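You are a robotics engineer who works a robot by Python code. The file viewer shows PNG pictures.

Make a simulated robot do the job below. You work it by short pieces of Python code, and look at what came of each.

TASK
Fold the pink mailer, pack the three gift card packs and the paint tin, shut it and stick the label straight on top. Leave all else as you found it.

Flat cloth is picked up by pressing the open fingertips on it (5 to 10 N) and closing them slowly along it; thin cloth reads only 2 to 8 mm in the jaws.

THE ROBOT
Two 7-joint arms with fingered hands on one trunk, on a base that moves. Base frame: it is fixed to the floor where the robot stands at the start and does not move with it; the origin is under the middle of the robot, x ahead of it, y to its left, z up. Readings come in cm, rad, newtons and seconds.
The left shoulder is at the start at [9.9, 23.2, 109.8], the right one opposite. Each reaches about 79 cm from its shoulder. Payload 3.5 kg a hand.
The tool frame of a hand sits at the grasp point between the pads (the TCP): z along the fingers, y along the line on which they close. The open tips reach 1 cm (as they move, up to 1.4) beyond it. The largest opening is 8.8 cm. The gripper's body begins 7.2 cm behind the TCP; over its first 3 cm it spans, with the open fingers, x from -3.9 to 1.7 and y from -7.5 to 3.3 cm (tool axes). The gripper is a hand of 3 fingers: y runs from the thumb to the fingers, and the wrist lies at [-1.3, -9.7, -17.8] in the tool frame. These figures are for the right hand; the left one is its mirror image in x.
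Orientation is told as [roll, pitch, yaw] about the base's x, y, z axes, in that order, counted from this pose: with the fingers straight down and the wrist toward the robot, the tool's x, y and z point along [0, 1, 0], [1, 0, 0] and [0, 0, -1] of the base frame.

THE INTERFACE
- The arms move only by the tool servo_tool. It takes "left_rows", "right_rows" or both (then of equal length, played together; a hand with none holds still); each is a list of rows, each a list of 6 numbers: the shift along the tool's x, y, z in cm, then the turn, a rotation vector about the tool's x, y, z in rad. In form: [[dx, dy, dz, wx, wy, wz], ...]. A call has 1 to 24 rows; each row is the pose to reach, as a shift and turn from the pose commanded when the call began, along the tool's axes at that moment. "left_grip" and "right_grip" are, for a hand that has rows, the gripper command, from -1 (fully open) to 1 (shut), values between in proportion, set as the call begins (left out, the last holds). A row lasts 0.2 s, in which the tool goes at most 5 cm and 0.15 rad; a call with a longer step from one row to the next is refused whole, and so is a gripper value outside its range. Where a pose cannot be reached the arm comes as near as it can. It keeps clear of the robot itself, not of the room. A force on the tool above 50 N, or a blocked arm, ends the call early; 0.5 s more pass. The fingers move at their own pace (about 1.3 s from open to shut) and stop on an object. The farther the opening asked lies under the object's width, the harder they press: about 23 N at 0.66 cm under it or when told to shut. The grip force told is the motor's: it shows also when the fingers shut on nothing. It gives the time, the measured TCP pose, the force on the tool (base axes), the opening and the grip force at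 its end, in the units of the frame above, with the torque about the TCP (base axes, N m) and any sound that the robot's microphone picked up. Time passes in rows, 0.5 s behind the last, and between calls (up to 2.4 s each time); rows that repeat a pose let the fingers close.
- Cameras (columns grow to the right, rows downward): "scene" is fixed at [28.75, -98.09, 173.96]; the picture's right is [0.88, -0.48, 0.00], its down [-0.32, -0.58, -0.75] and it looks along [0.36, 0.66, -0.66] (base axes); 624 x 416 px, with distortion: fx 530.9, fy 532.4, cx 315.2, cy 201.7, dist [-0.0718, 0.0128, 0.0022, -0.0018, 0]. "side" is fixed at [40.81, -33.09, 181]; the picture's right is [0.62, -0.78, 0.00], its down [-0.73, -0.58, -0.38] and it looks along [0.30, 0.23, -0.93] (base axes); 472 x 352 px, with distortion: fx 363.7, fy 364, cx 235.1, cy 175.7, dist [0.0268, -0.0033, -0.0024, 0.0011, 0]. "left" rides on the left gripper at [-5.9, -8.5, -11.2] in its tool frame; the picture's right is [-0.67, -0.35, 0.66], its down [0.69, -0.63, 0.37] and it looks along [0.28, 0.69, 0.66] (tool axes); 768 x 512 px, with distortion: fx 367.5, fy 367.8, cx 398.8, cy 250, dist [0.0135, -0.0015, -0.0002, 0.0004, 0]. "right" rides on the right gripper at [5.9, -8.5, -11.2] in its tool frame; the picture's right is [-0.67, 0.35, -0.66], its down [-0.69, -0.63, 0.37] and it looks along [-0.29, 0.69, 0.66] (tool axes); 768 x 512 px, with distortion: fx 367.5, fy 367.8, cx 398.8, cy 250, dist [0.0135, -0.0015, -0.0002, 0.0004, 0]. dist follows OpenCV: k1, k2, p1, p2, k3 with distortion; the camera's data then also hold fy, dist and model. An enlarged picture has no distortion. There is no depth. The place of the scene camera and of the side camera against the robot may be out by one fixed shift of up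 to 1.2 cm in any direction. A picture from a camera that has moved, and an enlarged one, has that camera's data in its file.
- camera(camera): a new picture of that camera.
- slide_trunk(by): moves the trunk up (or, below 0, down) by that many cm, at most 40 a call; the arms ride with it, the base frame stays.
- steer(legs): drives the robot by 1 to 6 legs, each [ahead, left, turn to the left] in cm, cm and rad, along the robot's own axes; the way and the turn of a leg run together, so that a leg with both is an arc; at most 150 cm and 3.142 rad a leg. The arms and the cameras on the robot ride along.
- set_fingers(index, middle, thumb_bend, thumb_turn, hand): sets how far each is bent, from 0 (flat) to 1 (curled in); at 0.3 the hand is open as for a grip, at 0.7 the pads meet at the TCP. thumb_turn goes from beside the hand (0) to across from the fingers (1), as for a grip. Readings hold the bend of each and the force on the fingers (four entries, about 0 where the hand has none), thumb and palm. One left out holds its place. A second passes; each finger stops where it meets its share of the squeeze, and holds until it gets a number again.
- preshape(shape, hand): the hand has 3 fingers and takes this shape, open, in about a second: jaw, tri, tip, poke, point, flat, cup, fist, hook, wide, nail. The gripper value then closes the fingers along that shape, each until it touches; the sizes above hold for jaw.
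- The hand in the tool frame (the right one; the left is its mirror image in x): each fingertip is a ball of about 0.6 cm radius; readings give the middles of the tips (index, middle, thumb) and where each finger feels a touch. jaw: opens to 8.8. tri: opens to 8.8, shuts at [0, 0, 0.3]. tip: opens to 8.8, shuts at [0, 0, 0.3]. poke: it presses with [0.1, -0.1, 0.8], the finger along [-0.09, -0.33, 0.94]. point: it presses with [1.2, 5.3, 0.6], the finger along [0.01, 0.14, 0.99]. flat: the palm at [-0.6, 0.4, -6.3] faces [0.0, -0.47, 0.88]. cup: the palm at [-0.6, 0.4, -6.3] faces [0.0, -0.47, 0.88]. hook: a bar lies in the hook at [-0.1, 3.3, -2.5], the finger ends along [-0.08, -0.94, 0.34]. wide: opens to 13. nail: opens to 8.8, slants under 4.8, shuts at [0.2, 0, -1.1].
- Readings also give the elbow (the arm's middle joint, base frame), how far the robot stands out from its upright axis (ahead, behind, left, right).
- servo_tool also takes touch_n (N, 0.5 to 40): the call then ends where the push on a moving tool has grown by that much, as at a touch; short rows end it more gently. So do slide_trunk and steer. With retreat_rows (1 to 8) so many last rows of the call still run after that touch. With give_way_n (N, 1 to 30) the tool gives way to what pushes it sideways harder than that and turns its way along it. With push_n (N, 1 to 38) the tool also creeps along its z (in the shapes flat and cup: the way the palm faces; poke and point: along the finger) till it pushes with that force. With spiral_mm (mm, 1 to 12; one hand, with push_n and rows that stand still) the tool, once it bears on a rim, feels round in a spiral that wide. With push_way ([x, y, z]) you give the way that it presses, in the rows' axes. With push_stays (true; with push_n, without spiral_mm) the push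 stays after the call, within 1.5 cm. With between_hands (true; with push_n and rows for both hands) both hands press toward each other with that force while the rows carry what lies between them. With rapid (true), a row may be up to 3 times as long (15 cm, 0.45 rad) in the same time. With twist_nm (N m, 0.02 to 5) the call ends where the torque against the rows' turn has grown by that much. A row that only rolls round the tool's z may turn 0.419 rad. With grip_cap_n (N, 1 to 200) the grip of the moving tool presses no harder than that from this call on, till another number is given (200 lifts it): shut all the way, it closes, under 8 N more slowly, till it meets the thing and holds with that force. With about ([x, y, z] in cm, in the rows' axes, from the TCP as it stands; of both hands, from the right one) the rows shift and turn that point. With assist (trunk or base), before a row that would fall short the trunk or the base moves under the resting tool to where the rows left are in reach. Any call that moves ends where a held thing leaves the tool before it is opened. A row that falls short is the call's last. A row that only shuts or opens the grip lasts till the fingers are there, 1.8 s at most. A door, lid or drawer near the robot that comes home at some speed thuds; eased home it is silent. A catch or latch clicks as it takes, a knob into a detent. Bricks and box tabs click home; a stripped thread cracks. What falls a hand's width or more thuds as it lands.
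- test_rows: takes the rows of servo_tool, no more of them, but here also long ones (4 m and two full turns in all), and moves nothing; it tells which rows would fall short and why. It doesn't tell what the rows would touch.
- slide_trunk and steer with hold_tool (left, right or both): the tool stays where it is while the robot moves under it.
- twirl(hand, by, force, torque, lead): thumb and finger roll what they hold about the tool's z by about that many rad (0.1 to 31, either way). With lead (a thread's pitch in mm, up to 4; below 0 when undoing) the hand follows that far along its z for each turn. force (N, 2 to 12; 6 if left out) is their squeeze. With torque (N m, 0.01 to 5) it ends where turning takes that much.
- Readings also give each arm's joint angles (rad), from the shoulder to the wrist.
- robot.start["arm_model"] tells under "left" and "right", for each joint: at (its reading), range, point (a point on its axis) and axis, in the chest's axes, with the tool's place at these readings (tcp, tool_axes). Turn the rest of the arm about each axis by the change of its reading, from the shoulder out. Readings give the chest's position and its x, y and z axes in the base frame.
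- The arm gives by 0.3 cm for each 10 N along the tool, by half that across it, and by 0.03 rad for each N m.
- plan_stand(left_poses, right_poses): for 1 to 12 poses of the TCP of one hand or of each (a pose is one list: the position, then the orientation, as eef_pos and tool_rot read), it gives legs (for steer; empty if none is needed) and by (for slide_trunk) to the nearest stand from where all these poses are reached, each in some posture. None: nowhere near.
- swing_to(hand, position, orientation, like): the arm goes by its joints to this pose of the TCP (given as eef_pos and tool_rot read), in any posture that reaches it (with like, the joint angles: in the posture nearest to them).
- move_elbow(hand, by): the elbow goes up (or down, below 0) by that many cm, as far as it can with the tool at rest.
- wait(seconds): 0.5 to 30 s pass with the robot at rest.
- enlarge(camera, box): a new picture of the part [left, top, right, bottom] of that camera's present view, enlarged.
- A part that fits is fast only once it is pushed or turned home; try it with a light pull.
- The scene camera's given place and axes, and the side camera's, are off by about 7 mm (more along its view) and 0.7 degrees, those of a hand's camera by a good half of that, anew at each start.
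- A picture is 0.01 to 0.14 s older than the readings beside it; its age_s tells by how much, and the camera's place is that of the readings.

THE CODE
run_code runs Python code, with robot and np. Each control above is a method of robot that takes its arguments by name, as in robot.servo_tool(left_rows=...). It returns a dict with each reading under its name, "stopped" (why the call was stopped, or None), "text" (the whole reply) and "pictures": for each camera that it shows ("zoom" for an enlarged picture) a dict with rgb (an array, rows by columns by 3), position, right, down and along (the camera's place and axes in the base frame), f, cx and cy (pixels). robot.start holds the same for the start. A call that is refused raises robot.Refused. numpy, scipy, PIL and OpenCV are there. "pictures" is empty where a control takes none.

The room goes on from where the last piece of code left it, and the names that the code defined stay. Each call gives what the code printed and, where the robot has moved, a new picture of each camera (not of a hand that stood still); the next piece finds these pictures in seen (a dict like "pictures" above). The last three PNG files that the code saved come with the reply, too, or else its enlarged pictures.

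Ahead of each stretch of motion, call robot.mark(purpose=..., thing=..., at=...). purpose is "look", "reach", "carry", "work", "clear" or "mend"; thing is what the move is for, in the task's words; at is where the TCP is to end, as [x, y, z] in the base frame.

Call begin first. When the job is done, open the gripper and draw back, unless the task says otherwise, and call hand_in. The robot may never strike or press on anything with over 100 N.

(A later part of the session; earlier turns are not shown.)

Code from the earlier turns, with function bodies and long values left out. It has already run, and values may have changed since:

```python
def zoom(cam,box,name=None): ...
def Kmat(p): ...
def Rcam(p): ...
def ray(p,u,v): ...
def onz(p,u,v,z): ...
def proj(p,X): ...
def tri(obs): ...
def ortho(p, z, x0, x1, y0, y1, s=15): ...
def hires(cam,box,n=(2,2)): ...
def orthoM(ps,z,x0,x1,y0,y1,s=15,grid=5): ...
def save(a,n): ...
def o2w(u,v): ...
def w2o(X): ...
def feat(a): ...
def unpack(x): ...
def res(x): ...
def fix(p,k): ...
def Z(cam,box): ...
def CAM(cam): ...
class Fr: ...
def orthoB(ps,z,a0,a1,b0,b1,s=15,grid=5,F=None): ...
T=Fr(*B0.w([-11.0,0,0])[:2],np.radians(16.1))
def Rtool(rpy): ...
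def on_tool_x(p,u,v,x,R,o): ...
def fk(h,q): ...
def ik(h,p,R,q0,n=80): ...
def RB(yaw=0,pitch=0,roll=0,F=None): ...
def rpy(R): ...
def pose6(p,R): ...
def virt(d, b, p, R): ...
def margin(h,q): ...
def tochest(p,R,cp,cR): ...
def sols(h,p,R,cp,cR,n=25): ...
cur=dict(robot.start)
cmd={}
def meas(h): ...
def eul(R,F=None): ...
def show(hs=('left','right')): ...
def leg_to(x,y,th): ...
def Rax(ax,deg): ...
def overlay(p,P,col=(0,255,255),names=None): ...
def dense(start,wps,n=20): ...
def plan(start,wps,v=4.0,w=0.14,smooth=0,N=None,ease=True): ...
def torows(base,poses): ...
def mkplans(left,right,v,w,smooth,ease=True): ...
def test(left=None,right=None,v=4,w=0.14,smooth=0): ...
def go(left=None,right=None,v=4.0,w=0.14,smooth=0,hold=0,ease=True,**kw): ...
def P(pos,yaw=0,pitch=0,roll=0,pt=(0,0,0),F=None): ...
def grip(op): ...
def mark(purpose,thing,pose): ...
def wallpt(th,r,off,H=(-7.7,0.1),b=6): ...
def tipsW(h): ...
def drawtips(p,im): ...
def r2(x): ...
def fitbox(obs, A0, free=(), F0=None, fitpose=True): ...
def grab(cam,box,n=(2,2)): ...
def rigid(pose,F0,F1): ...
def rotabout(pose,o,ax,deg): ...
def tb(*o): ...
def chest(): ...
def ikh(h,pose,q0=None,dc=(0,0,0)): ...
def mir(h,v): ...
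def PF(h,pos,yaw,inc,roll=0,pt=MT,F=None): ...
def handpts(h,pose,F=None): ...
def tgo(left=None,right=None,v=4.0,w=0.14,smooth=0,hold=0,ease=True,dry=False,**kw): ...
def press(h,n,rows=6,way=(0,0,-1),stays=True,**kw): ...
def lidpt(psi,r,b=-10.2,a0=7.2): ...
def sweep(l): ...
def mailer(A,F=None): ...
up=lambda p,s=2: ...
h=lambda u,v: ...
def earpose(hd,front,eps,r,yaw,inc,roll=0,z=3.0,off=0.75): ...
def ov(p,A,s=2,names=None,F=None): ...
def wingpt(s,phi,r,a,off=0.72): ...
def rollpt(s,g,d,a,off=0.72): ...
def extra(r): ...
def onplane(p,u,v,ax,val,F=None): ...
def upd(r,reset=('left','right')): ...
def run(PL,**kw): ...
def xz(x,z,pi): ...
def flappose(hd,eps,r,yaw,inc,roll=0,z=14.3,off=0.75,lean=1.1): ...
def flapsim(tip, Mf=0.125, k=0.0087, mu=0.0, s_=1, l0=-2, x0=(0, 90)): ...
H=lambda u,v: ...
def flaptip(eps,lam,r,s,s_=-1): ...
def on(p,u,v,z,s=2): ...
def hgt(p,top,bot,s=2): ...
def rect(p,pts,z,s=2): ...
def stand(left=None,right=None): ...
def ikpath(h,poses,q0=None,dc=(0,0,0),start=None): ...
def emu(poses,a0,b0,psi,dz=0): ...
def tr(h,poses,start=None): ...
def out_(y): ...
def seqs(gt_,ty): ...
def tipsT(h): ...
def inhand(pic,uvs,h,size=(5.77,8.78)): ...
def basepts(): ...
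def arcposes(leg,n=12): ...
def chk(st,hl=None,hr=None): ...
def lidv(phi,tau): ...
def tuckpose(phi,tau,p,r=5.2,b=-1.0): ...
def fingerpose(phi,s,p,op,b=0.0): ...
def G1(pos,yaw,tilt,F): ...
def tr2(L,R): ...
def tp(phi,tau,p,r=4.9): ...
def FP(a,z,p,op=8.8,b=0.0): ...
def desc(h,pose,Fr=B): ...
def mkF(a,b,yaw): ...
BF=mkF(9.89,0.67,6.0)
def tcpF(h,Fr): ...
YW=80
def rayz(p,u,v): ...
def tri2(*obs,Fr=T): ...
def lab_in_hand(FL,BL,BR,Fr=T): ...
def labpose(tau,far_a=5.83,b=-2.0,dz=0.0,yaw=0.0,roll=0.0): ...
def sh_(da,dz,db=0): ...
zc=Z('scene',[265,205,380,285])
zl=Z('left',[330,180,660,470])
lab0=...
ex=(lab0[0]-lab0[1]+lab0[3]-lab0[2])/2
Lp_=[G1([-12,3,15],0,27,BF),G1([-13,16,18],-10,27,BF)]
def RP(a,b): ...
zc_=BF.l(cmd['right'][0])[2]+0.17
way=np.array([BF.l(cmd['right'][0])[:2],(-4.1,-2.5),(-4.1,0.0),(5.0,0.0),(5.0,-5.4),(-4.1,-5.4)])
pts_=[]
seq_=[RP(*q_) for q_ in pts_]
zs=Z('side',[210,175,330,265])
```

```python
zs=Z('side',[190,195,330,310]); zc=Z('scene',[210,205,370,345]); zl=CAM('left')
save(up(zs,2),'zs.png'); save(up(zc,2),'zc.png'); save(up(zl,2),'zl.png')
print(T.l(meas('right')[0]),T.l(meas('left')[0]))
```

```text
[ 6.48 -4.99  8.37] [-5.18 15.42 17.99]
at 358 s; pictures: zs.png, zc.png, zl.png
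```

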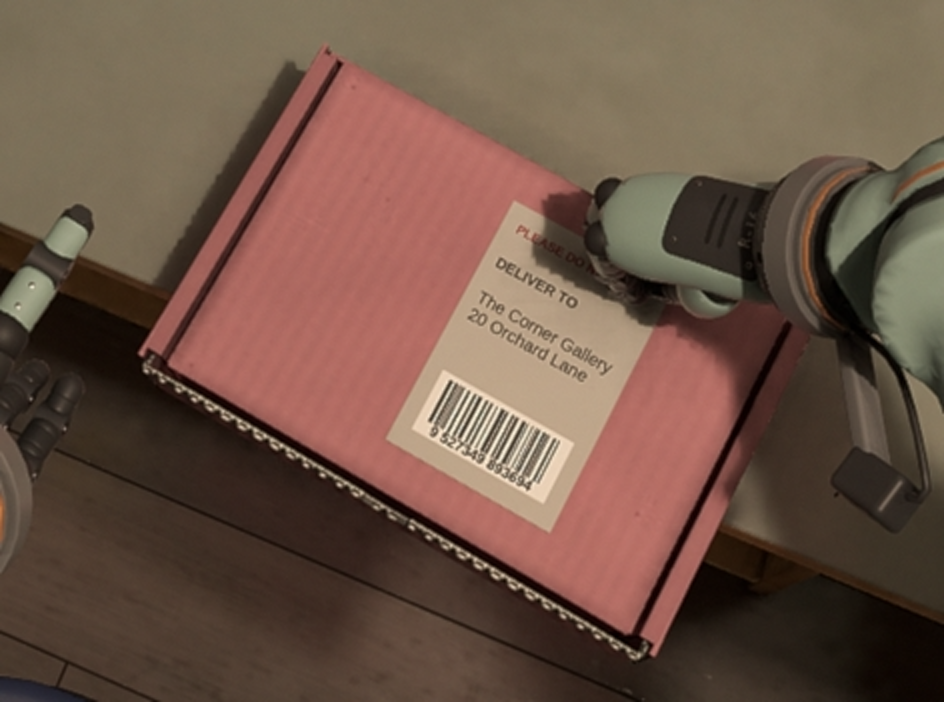

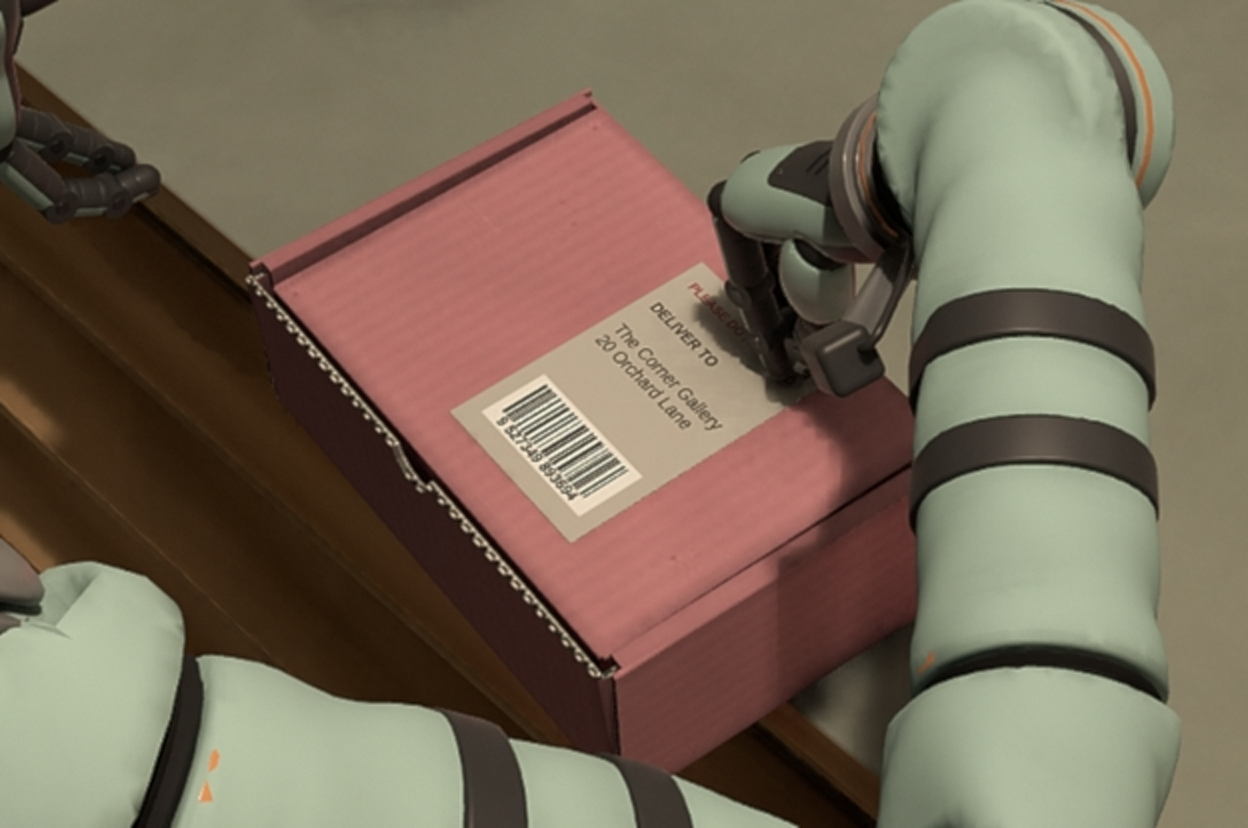

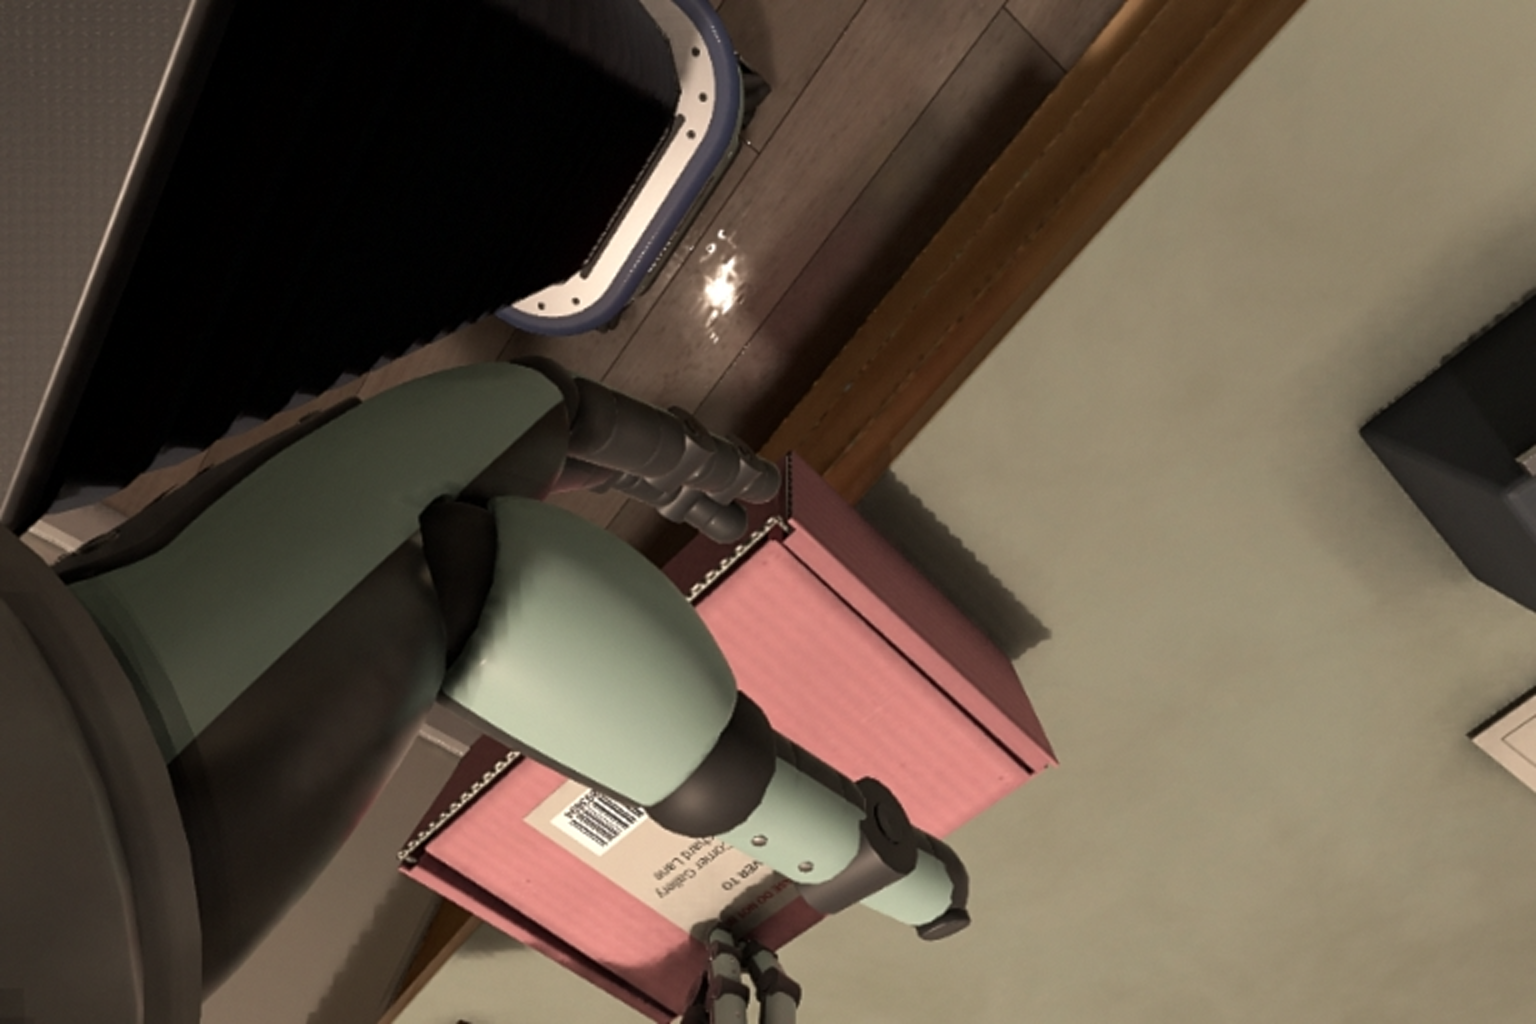

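```python
cBL=tri2((zs,326,43),(zc,588,91)); cFL=tri2((zs,138,353),(zc,249,265)); cFR=tri2((zs,654,658),(zc,621,665))
print(cBL,cFL,cFR)
cen=(cBL[0]+cFR[0])/2; e_=cFL[0]-cFR[0]; yw=np.degrees(np.arctan2(-e_[0],e_[1])); print(cen,yw)
BG=mkF(cen[0],cen[1],yw)
print('label',[np.round(tri2(*o,Fr=BG)[0],2) for o in (((zs,514,200),(zc,702,262)),((zs,386,438),(zc,450,412)),((zs,549,532),(zc,571,542)))])
print('right tips',[np.round(BG.l(T.w(np.array(t_))),2) for t_ in tipsT('right')])
print('left',BG.l(meas('left')[0]))
print(cur['text'][:200] if isinstance(cur,dict) and 'text' in cur else type(cur))
```

```text
(array([11.54, 11.38,  7.28]), [0.06, 0.06]) (array([-3.99, 13.47,  7.34]), [0.02, 0.02]) (array([ -7.1 , -10.44,   8.1 ]), [0.17, 0.17])
[2.22 0.47 7.69] -7.398027241872507
label [array([5.7 , 1.49, 7.46]), array([-5.72,  1.41,  7.13]), array([-5.67, -6.18,  7.16])]
right tips [array([ 4.35, -4.71,  8.03]), array([ 5.79, -4.74,  8.16]), array([ 5.04, -5.1 ,  8.21])]
left [-9.27 13.87 17.99]
t: 358.5
left_eef_pos: [47.02, -15.31, 97.99]
left_tool_rot: [0.013, 1.102, -2.915]
left_force: [0.2, 0.3, 0.1]
left_wrist_torque: [0.03, 0.0, 0.02]
left_opening: 8.28
left_grasp_force: 0.0
left_shape
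at 358 s; pictures: none, as the robot has not moved
```

```python
cmd['left']=meas('left'); cmd['right']=meas('right')
for tl in (27,35,45):
    Lp_=[G1([-13,11,15],3,tl,BG),G1([-13,3,6.5],7,tl,BG),G1([-10.2,-2,4.0],7,tl,BG)]
    dv=T.R@np.array([10.0,0,0])
    L2_=Lp_+[(Lp_[-1][0]+dv,Lp_[-1][1])]
    R2_=[cmd['right']]*3+[(cmd['right'][0]+dv*0.85,cmd['right'][1])]
    print(tl,tr2(L2_,R2_))
    print(handpts('left',Lp_[-1],T))
print(handpts('right',cmd['right'],T))
```

```text
27 every row is in reach
i[-10.4   0.3  -0.4] m[-10.3  -1.1  -0.4] th[-6.1 -0.2  8.5] mcp[-15.5  -0.2   5. ] fl[-16.6  -1.4  13.5] wr[-19.9  -1.4  20.9] cam[-15.    5.7  17.6]
35 every row is in reach
i[-11.    0.3  -0. ] m[-10.9  -1.1  -0. ] th[-5.5 -0.2  8.2] mcp[-15.3  -0.2   6. ] fl[-15.2  -1.5  14.5] wr[-17.4  -1.4  22.3] cam[-13.    5.7  18.4]
45 every row is in reach
i[-11.7   0.3   0.5] m[-11.6  -1.1   0.5] th[-4.8 -0.2  7.7] mcp[-14.8  -0.2   7.3] fl[-13.3  -1.5  15.6] wr[-14.1  -1.5  23.7] cam[-10.4   5.7  19.1]
i[ 5.9 -4.8  8. ] m[ 7.4 -5.   8.2] th[ 6.6 -5.2  8.2] mcp[ 6.6 -2.6 15.1] fl[ 7.4 -9.7 19.9] wr[  7.  -14.8  26.2] cam[ -0.1 -13.6  20.3]
at 358 s; pictures: scene, side
```

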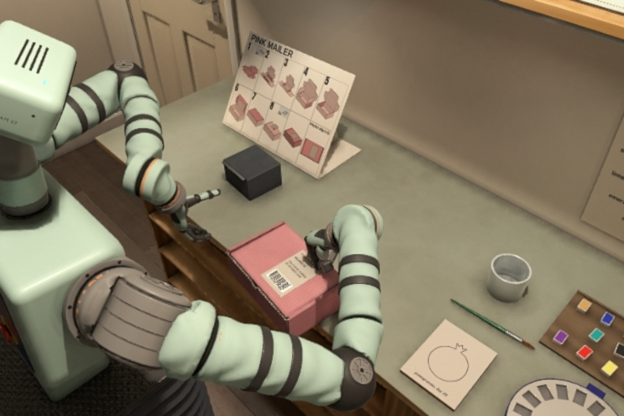

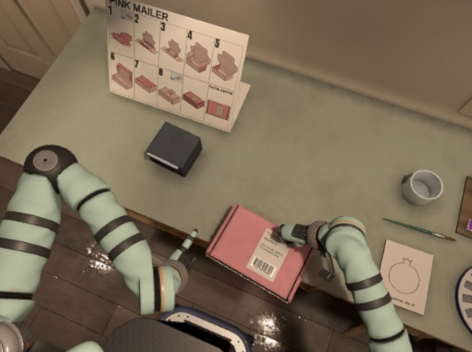

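```python
mark('mend','pink mailer',cmd['right'])
press('right',5,rows=2,stays=True)
tl=27
Lp_=[G1([-13,11,15],3,tl,BG),G1([-13.5,3,7],7,tl,BG),G1([-9.9,-2,4.0],7,tl,BG)]
mark('mend','pink mailer',Lp_[-1])
r=tgo(left=Lp_,v=3.0,w=0.1,smooth=1,lg=1,grip_cap_n=10)
show(); print(tipsT('left'), [np.round(BG.l(T.w(np.array(t_))),2) for t_ in tipsT('left')])
```

```text
["right joints allow a turn about the tool's z of: [2.618, -3.84]"]
>> ["left joints allow a turn about the tool's z of: [0.698, -2.967]"]
t 361.3 stopped: None []
left tcp [-17.44   0.13   4.1 ] ypr [175.3  63.3  -0.3] F [-2.17  1.35  0.6 ] open 2.6 gf 0.0 ff [0.0, 0.1, 0.0, 0.0, 2.2, 0.0]
   tips [-17.81   0.62   2.34] [-17.92  -0.7    2.39] [-16.42   0.13   5.76] q [ 1.41  0.   -1.66  1.77  1.41 -1.96 -0.36] el [-15.  24.  28.]
right tcp [-3.31 -5.78  8.38] ypr [81.7 -0.1 -0.2] F [2.87 0.53 3.9 ] open 0.01 gf 8.5 ff [0.0, 0.0, 0.0, 0.0, 0.0, 0.1]
   tips [-3.83 -5.51  8.04] [-2.44 -5.84  8.16] [-3.24 -6.04  8.22] q [ 0.75  0.81 -0.6   1.7   1.92 -1.52 -0.34] el [-27. -31.  23.]
[[-8.49, 0.22, 2.34], [-8.5, -1.11, 2.39], [-7.06, -0.16, 5.76]] [array([-10.59,  -1.63,   2.34]), array([-10.43,  -2.95,   2.39]), array([-9.12, -1.82,  5.76])]
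at 361 s; pictures: scene, left, side
```

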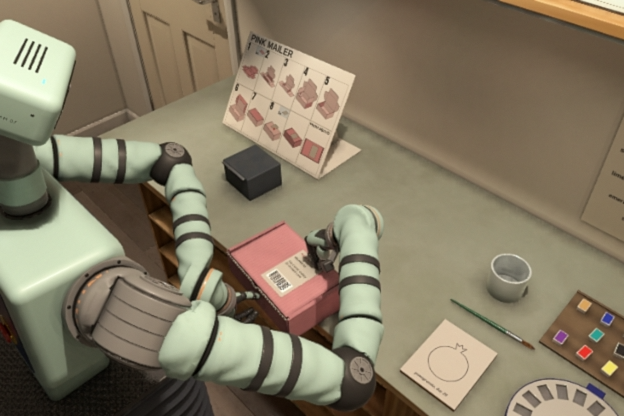

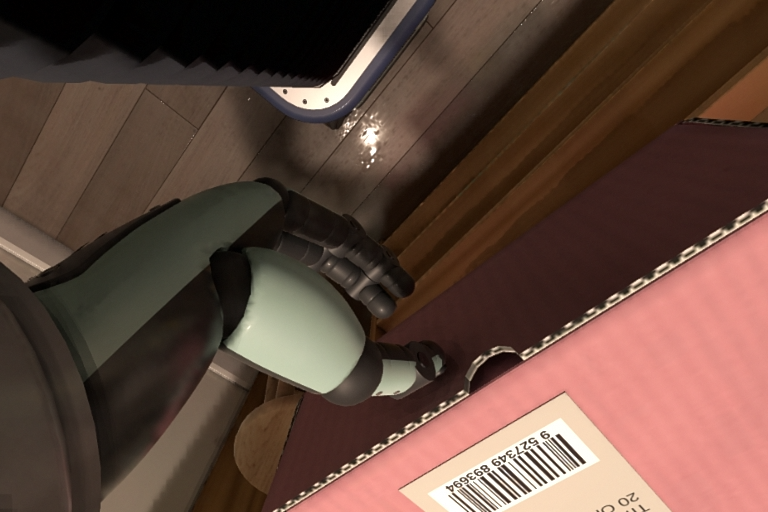

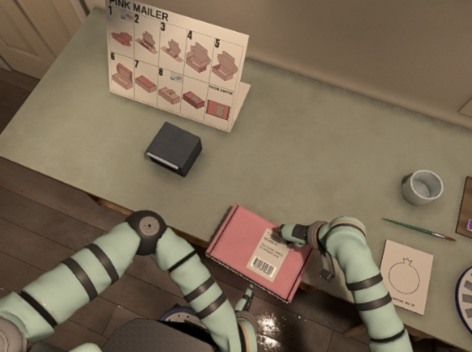

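```python
cmd['right']=meas('right')
ds=np.array([0.3,0.9,1.7,2.6,3.5,4.4,5.2,5.7])
pL,RL=cmd['left']; pR,RR=cmd['right']
Ls_=[(pL+T.R@np.array([d_,0,0.3*d_/5.7]),RL) for d_ in ds]
Rs_=[(pR+T.R@np.array([max(0,d_-0.6),0.1*max(0,d_-0.6),0]),RR) for d_ in ds]
mark('mend','pink mailer',Ls_[-1])
r=run({'left':Ls_,'right':Rs_})
show(); print(tipsT('left'),tipsT('right'))
zs=Z('side',[195,180,335,295]); save(up(zs,2),'zs.png')
```

```text
>> ["left joints allow a turn about the tool's z of: [0.873, -3.142]", "right joints allow a turn about the tool's z of: [2.443, -3.665]"]
t 363.5 stopped: None []
left tcp [-11.8   -0.31   4.4 ] ypr [175.3  63.3  -0.2] F [-2.31  0.12 -0.2 ] open 0.0 gf 10.1 ff [0.2, 0.0, 0.1, 0.0, 0.1, 0.0]
   tips [-11.52   0.15   3.95] [-11.75  -1.24   4.24] [-11.72  -0.21   4.43] q [ 1.4   0.07 -1.59  1.66  1.36 -1.85 -0.59] el [-15.  26.  29.]
right tcp [ 1.88 -5.67  8.48] ypr [81.7 -0.1 -0.1] F [-0.04 -0.09  6.1 ] open 0.01 gf 8.3 ff [0.1, 0.0, 0.0, 0.0, 0.0, 0.0]
   tips [ 1.35 -5.4   8.14] [ 2.75 -5.73  8.26] [ 1.94 -5.93  8.32] q [ 0.88  0.72 -0.62  1.45  1.96 -1.56 -0.44] el [-24. -28.  23.]
[[-2.18, 0.24, 3.95], [-2.31, -1.16, 4.24], [-2.35, -0.13, 4.43]] [[11.08, -4.3, 8.14], [12.5, -4.52, 8.26], [11.71, -4.78, 8.32]]
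at 364 s; pictures: scene, right, left, side, zs.png
```

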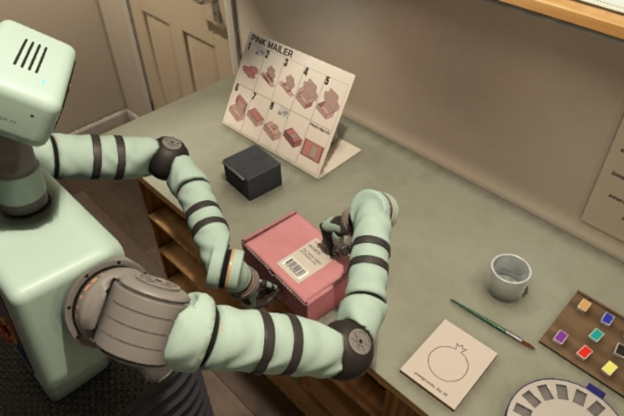

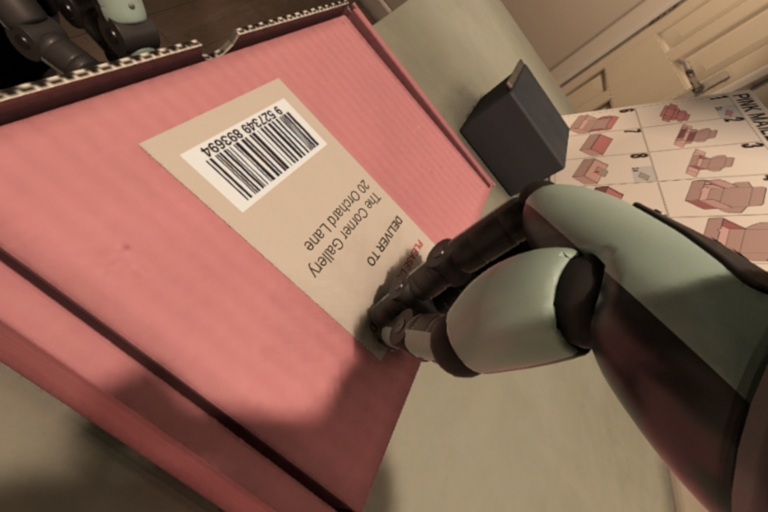

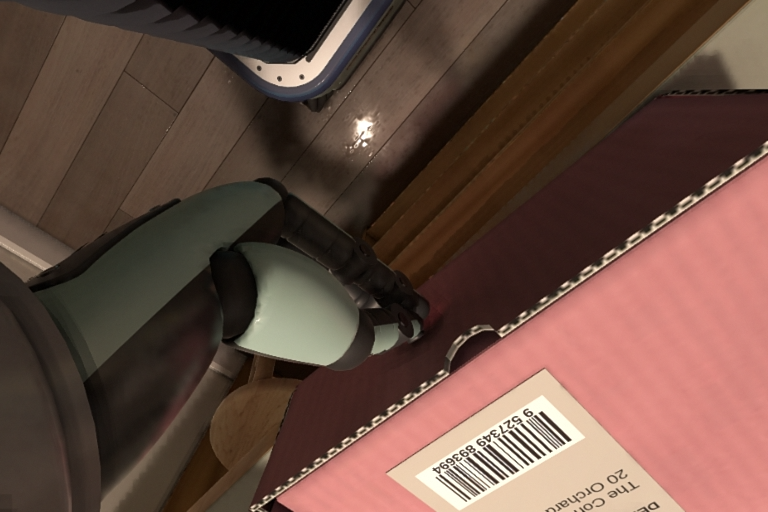

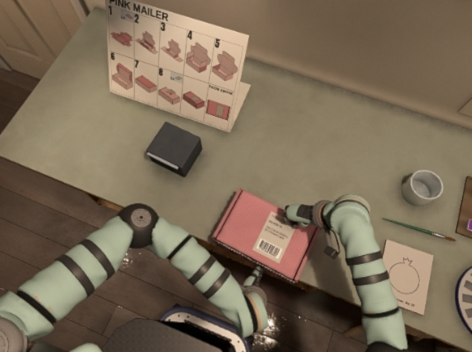

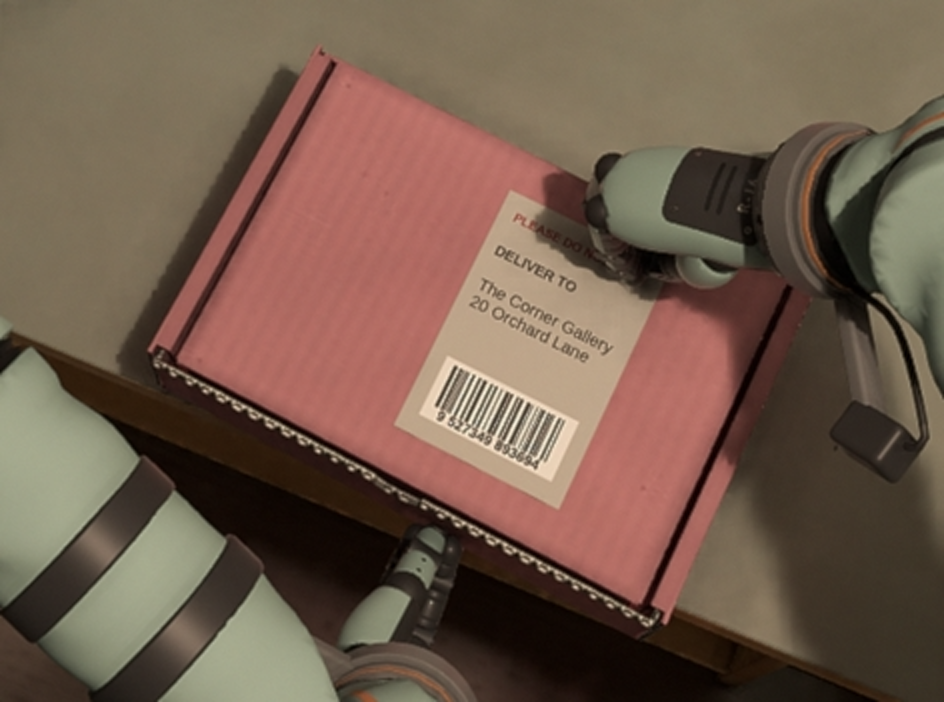

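```python
ds=np.array([0.4,1.1,2.0,2.9,3.6,4.0])
pL,RL=cmd['left']; pR,RR=cmd['right']
Ls_=[(pL+T.R@np.array([d_,-0.25*d_,0]),RL) for d_ in ds]
Rs_=[(pR+T.R@np.array([d_*1.05,0.15*d_,0]),RR) for d_ in ds]
mark('mend','pink mailer',Ls_[-1])
r=run({'left':Ls_,'right':Rs_})
show(); print(tipsT('left'),tipsT('right'))
zs=Z('side',[200,170,340,285]); save(up(zs,2),'zs.png')
```

```text
>> ["left joints allow a turn about the tool's z of: [0.873, -2.793]", "right joints allow a turn about the tool's z of: [2.443, -0.873]"]
t 365.0 stopped: None []
left tcp [-7.96 -1.52  4.38] ypr [175.2  63.   -0.3] F [-3.3  0.6  1.5] open 0.0 gf 10.1 ff [0.1, 0.0, 0.0, 0.0, 0.0, 0.1]
   tips [-7.74 -1.1   3.87] [-7.91 -2.44  4.22] [-7.88 -1.41  4.41] q [ 1.4   0.06 -1.55  1.52  1.33 -1.76 -0.76] el [-15.  26.  29.]
right tcp [ 5.98 -5.32  8.58] ypr [81.7 -0.1 -0.1] F [ 0.5  -0.94  6.5 ] open 0.01 gf 7.5 ff [0.0, 0.1, 0.0, 0.0, 0.0, 0.1]
   tips [ 5.46 -5.05  8.24] [ 6.85 -5.38  8.36] [ 6.05 -5.58  8.42] q [ 0.99  0.62 -0.62  1.2   1.97 -1.59 -0.55] el [-21. -25.  24.]
[[1.69, -0.71, 3.87], [1.62, -2.07, 4.22], [1.57, -1.04, 4.41]] [[15.15, -3.63, 8.24], [16.57, -3.85, 8.36], [15.78, -4.11, 8.42]]
at 365 s; pictures: scene, right, left, side, zs.png
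```

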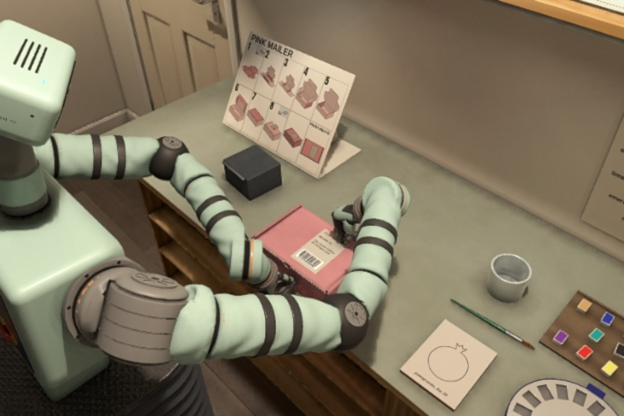

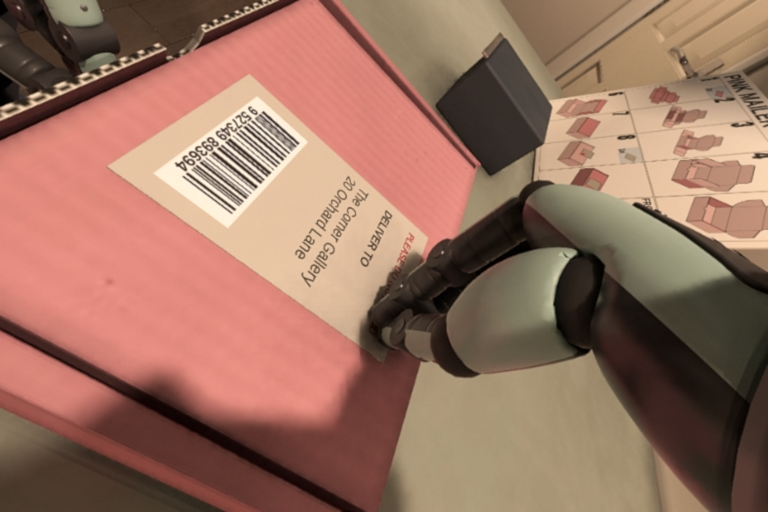

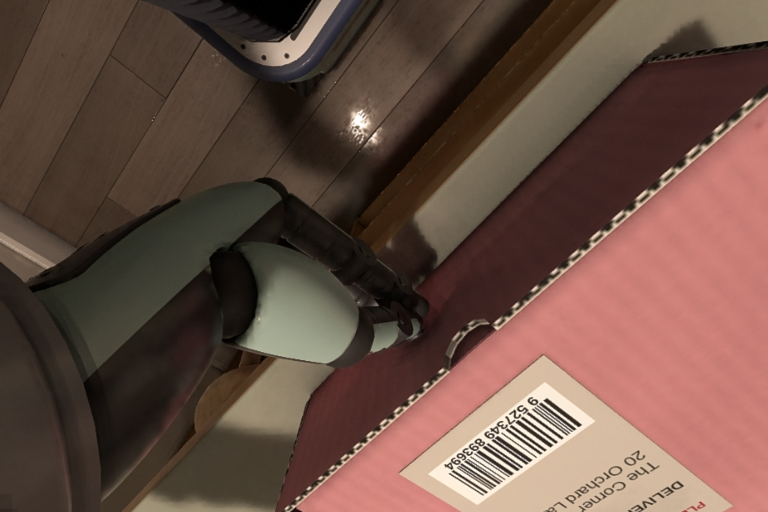

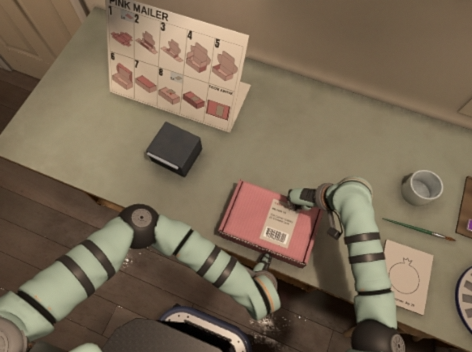

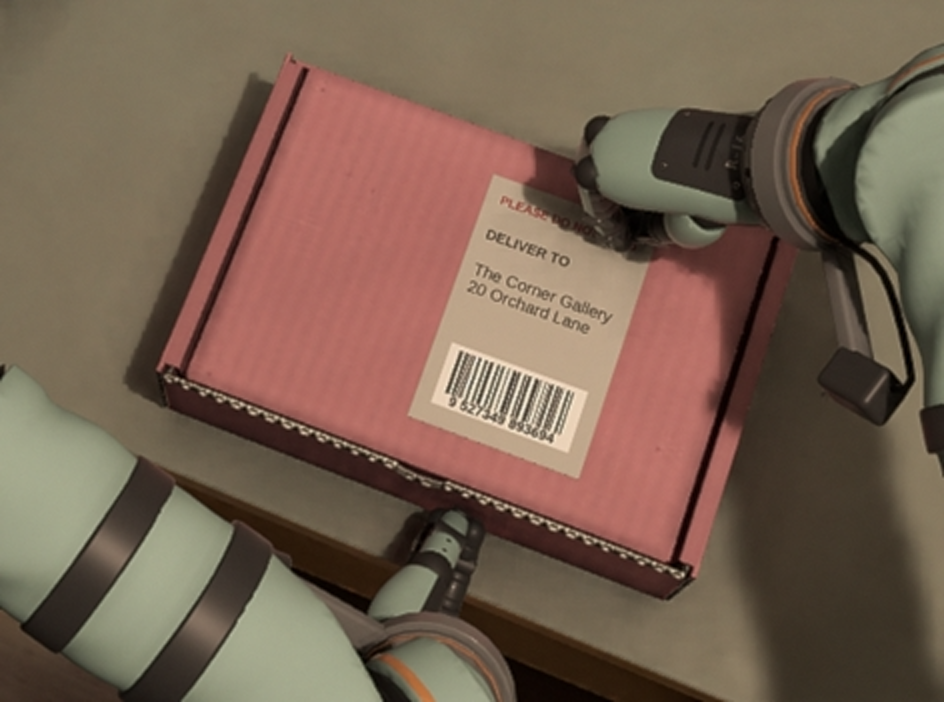

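```python
cBL=on(zs,290,54,7.45); cFR=on(zs,698,574,7.45); cFL=on(zs,157,368,7.45)
cen=(cBL+cFR)/2; e_=cFL-cFR; yw=np.degrees(np.arctan2(-e_[0],e_[1])); print(cen,yw)
BH=mkF(cen[0],cen[1],yw)
cmd['right']=meas('right'); q0=BH.l(cmd['right'][0]); print(q0)
seq_=[(BH.w(np.array([q0[0]-d_,q0[1]-0.03*d_,q0[2]-0.034*d_])),cmd['right'][1]) for d_ in (0,0.4,1.2,2.3,3.5,4.7,5.9,7.1,8.2,8.8)]
print(tr('right',seq_))
mark('work','label',seq_[-1])
r=run({'right':seq_},push_n=4.5,push_way=[0,0,1])
show(); print(BH.l(meas('right')[0]))
zs=Z('side',[200,170,340,285]); save(up(zs,2),'zs.png')
```

```text
[10.66  0.71  7.45] 1.2901821019666389
[ 4.93 -4.68  8.58]
every row is in reach
>> ["right joints allow a turn about the tool's z of: [0.873, -3.84]"]
t 369.7 stopped: None []
left tcp [-7.93 -1.53  4.39] ypr [175.2  63.1  -0.2] F [-4.2   1.04  0.3 ] open 0.0 gf 4.8 ff [0.0, 0.0, 0.0, 0.0, 0.0, 0.0]
   tips [-7.74 -0.94  3.84] [-7.76 -2.5   4.06] [-7.81 -1.59  4.3 ] q [ 1.4   0.06 -1.55  1.52  1.33 -1.76 -0.76] el [-15.  26.  28.]
right tcp [-2.77 -4.95  8.42] ypr [81.7 -0.1 -0.1] F [ 1.97 -0.74  6.1 ] open 0.01 gf 7.7 ff [0.1, 0.0, 0.0, 0.0, 0.1, 0.0]
   tips [-3.3  -4.69  8.08] [-1.9  -5.01  8.2 ] [-2.71 -5.22  8.26] q [ 0.78  0.8  -0.62  1.68  1.91 -1.51 -0.34] el [-27. -31.  23.]
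[-3.83 -4.79  8.42]
at 370 s; pictures: scene, right, side, zs.png
```

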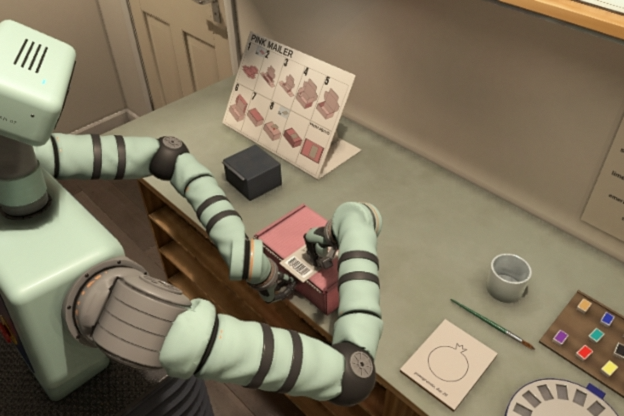

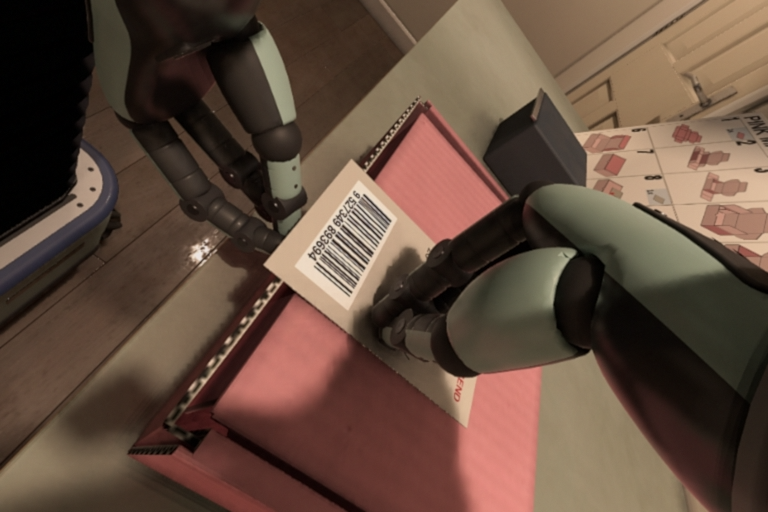

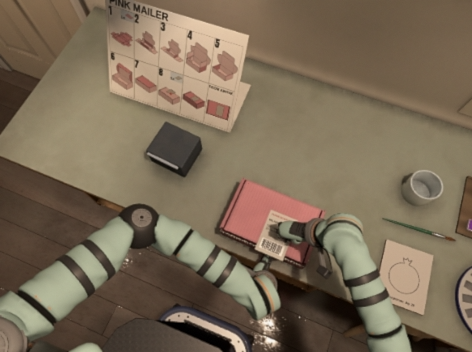

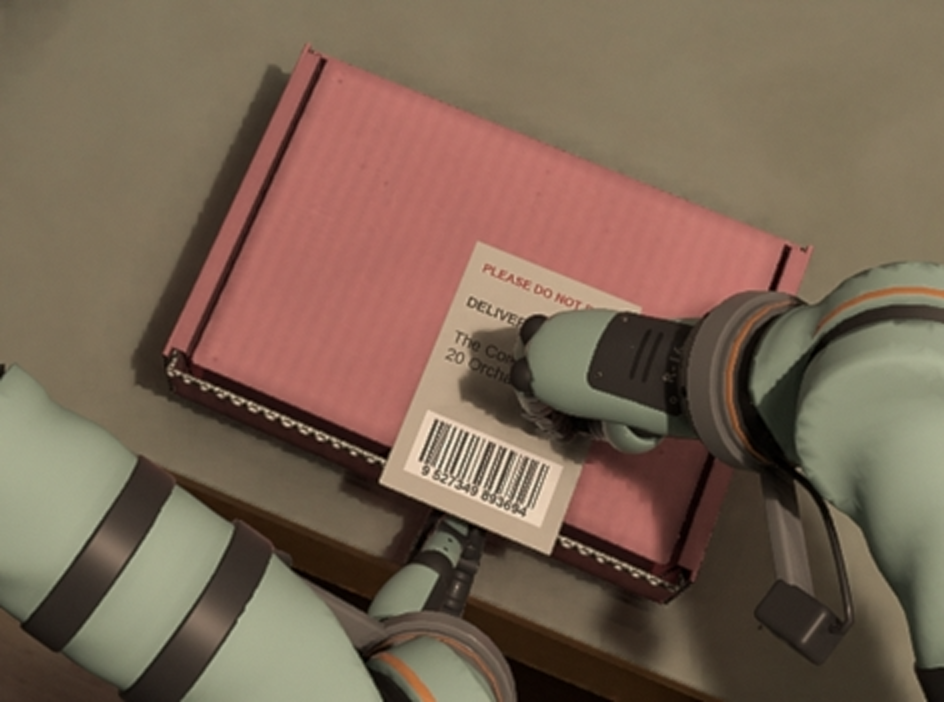

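```python
print(cur['text'])
zc=Z('scene',[245,200,365,320]); zr=Z('right',[110,80,560,512]); zl=Z('left',[250,30,768,512])
save(up(zc,2),'zc.png'); save(up(zr,2),'zr.png'); save(up(zl,2),'zl.png')
```

```text
t: 369.7
left_eef_pos: [58.06, -29.37, 84.39]
left_tool_rot: [-0.003, 1.101, -2.867]
left_force: [-4.3, -0.5, 0.3]
left_wrist_torque: [-0.02, 0.01, 0.05]
left_opening: 0.0
left_grasp_force: 4.8
left_shape: jaw
left_bend: [0.68, 0.72, 0.7, 1.0]
left_finger forces: [0.0, 0.0, 0.0, 0.0, 0.0, 0.0]
left_fingertips: [[-0.6, 0.43, 0.38], [0.96, 0.18, 0.37], [0.05, 0.02, 0.15]]
left_joint angles: [1.401, 0.058, -1.552, 1.52, 1.332, -1.756, -0.756]
left_elbow: [42.29, -6.4, 108.48]
right_eef_pos: [64.09, -30.77, 88.42]
right_tool_rot: [-0.002, -0.001, 1.785]
right_force: [2.1, 0.0, 6.1]
right_wrist_torque: [0.0, 0.0, -0.02]
right_opening: 0.01
right_grasp_force: 7.7
right_shape: jaw
right_bend: [0.71, 0.71, 0.7, 1.0]
right_finger forces: [0.1, 0.0, 0.0, 0.0, 0.1, 0.0]
right_fingertips: [[0.56, 0.19, 0.34], [-0.87, 0.07, 0.22], [-0.1, -0.25, 0.16]]
right_joint angles: [0.778, 0.799, -0.621, 1.684, 1.913, -1.51, -0.335]
right_elbow: [50.49, -63.29, 102.96]
right joints allow a turn about the tool's z of: [0.873, -3.84]
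trunk travel left (down, up): [-25.5, 20.0]
robot x, y, heading: [14.56, -30.48, 0.298]
stands out: [53.2, 25.2, 30.9, 49.4]
chest position: [15.14, -30.96, 117.91]
chest axes: [[0.9509, 0.2901, -0.1081], [-0.2917, 0.9565, 0.0011], [0.1037, 0.0305, 0.9941]]
at 370 s; pictures: zc.png, zr.png, zl.png
```

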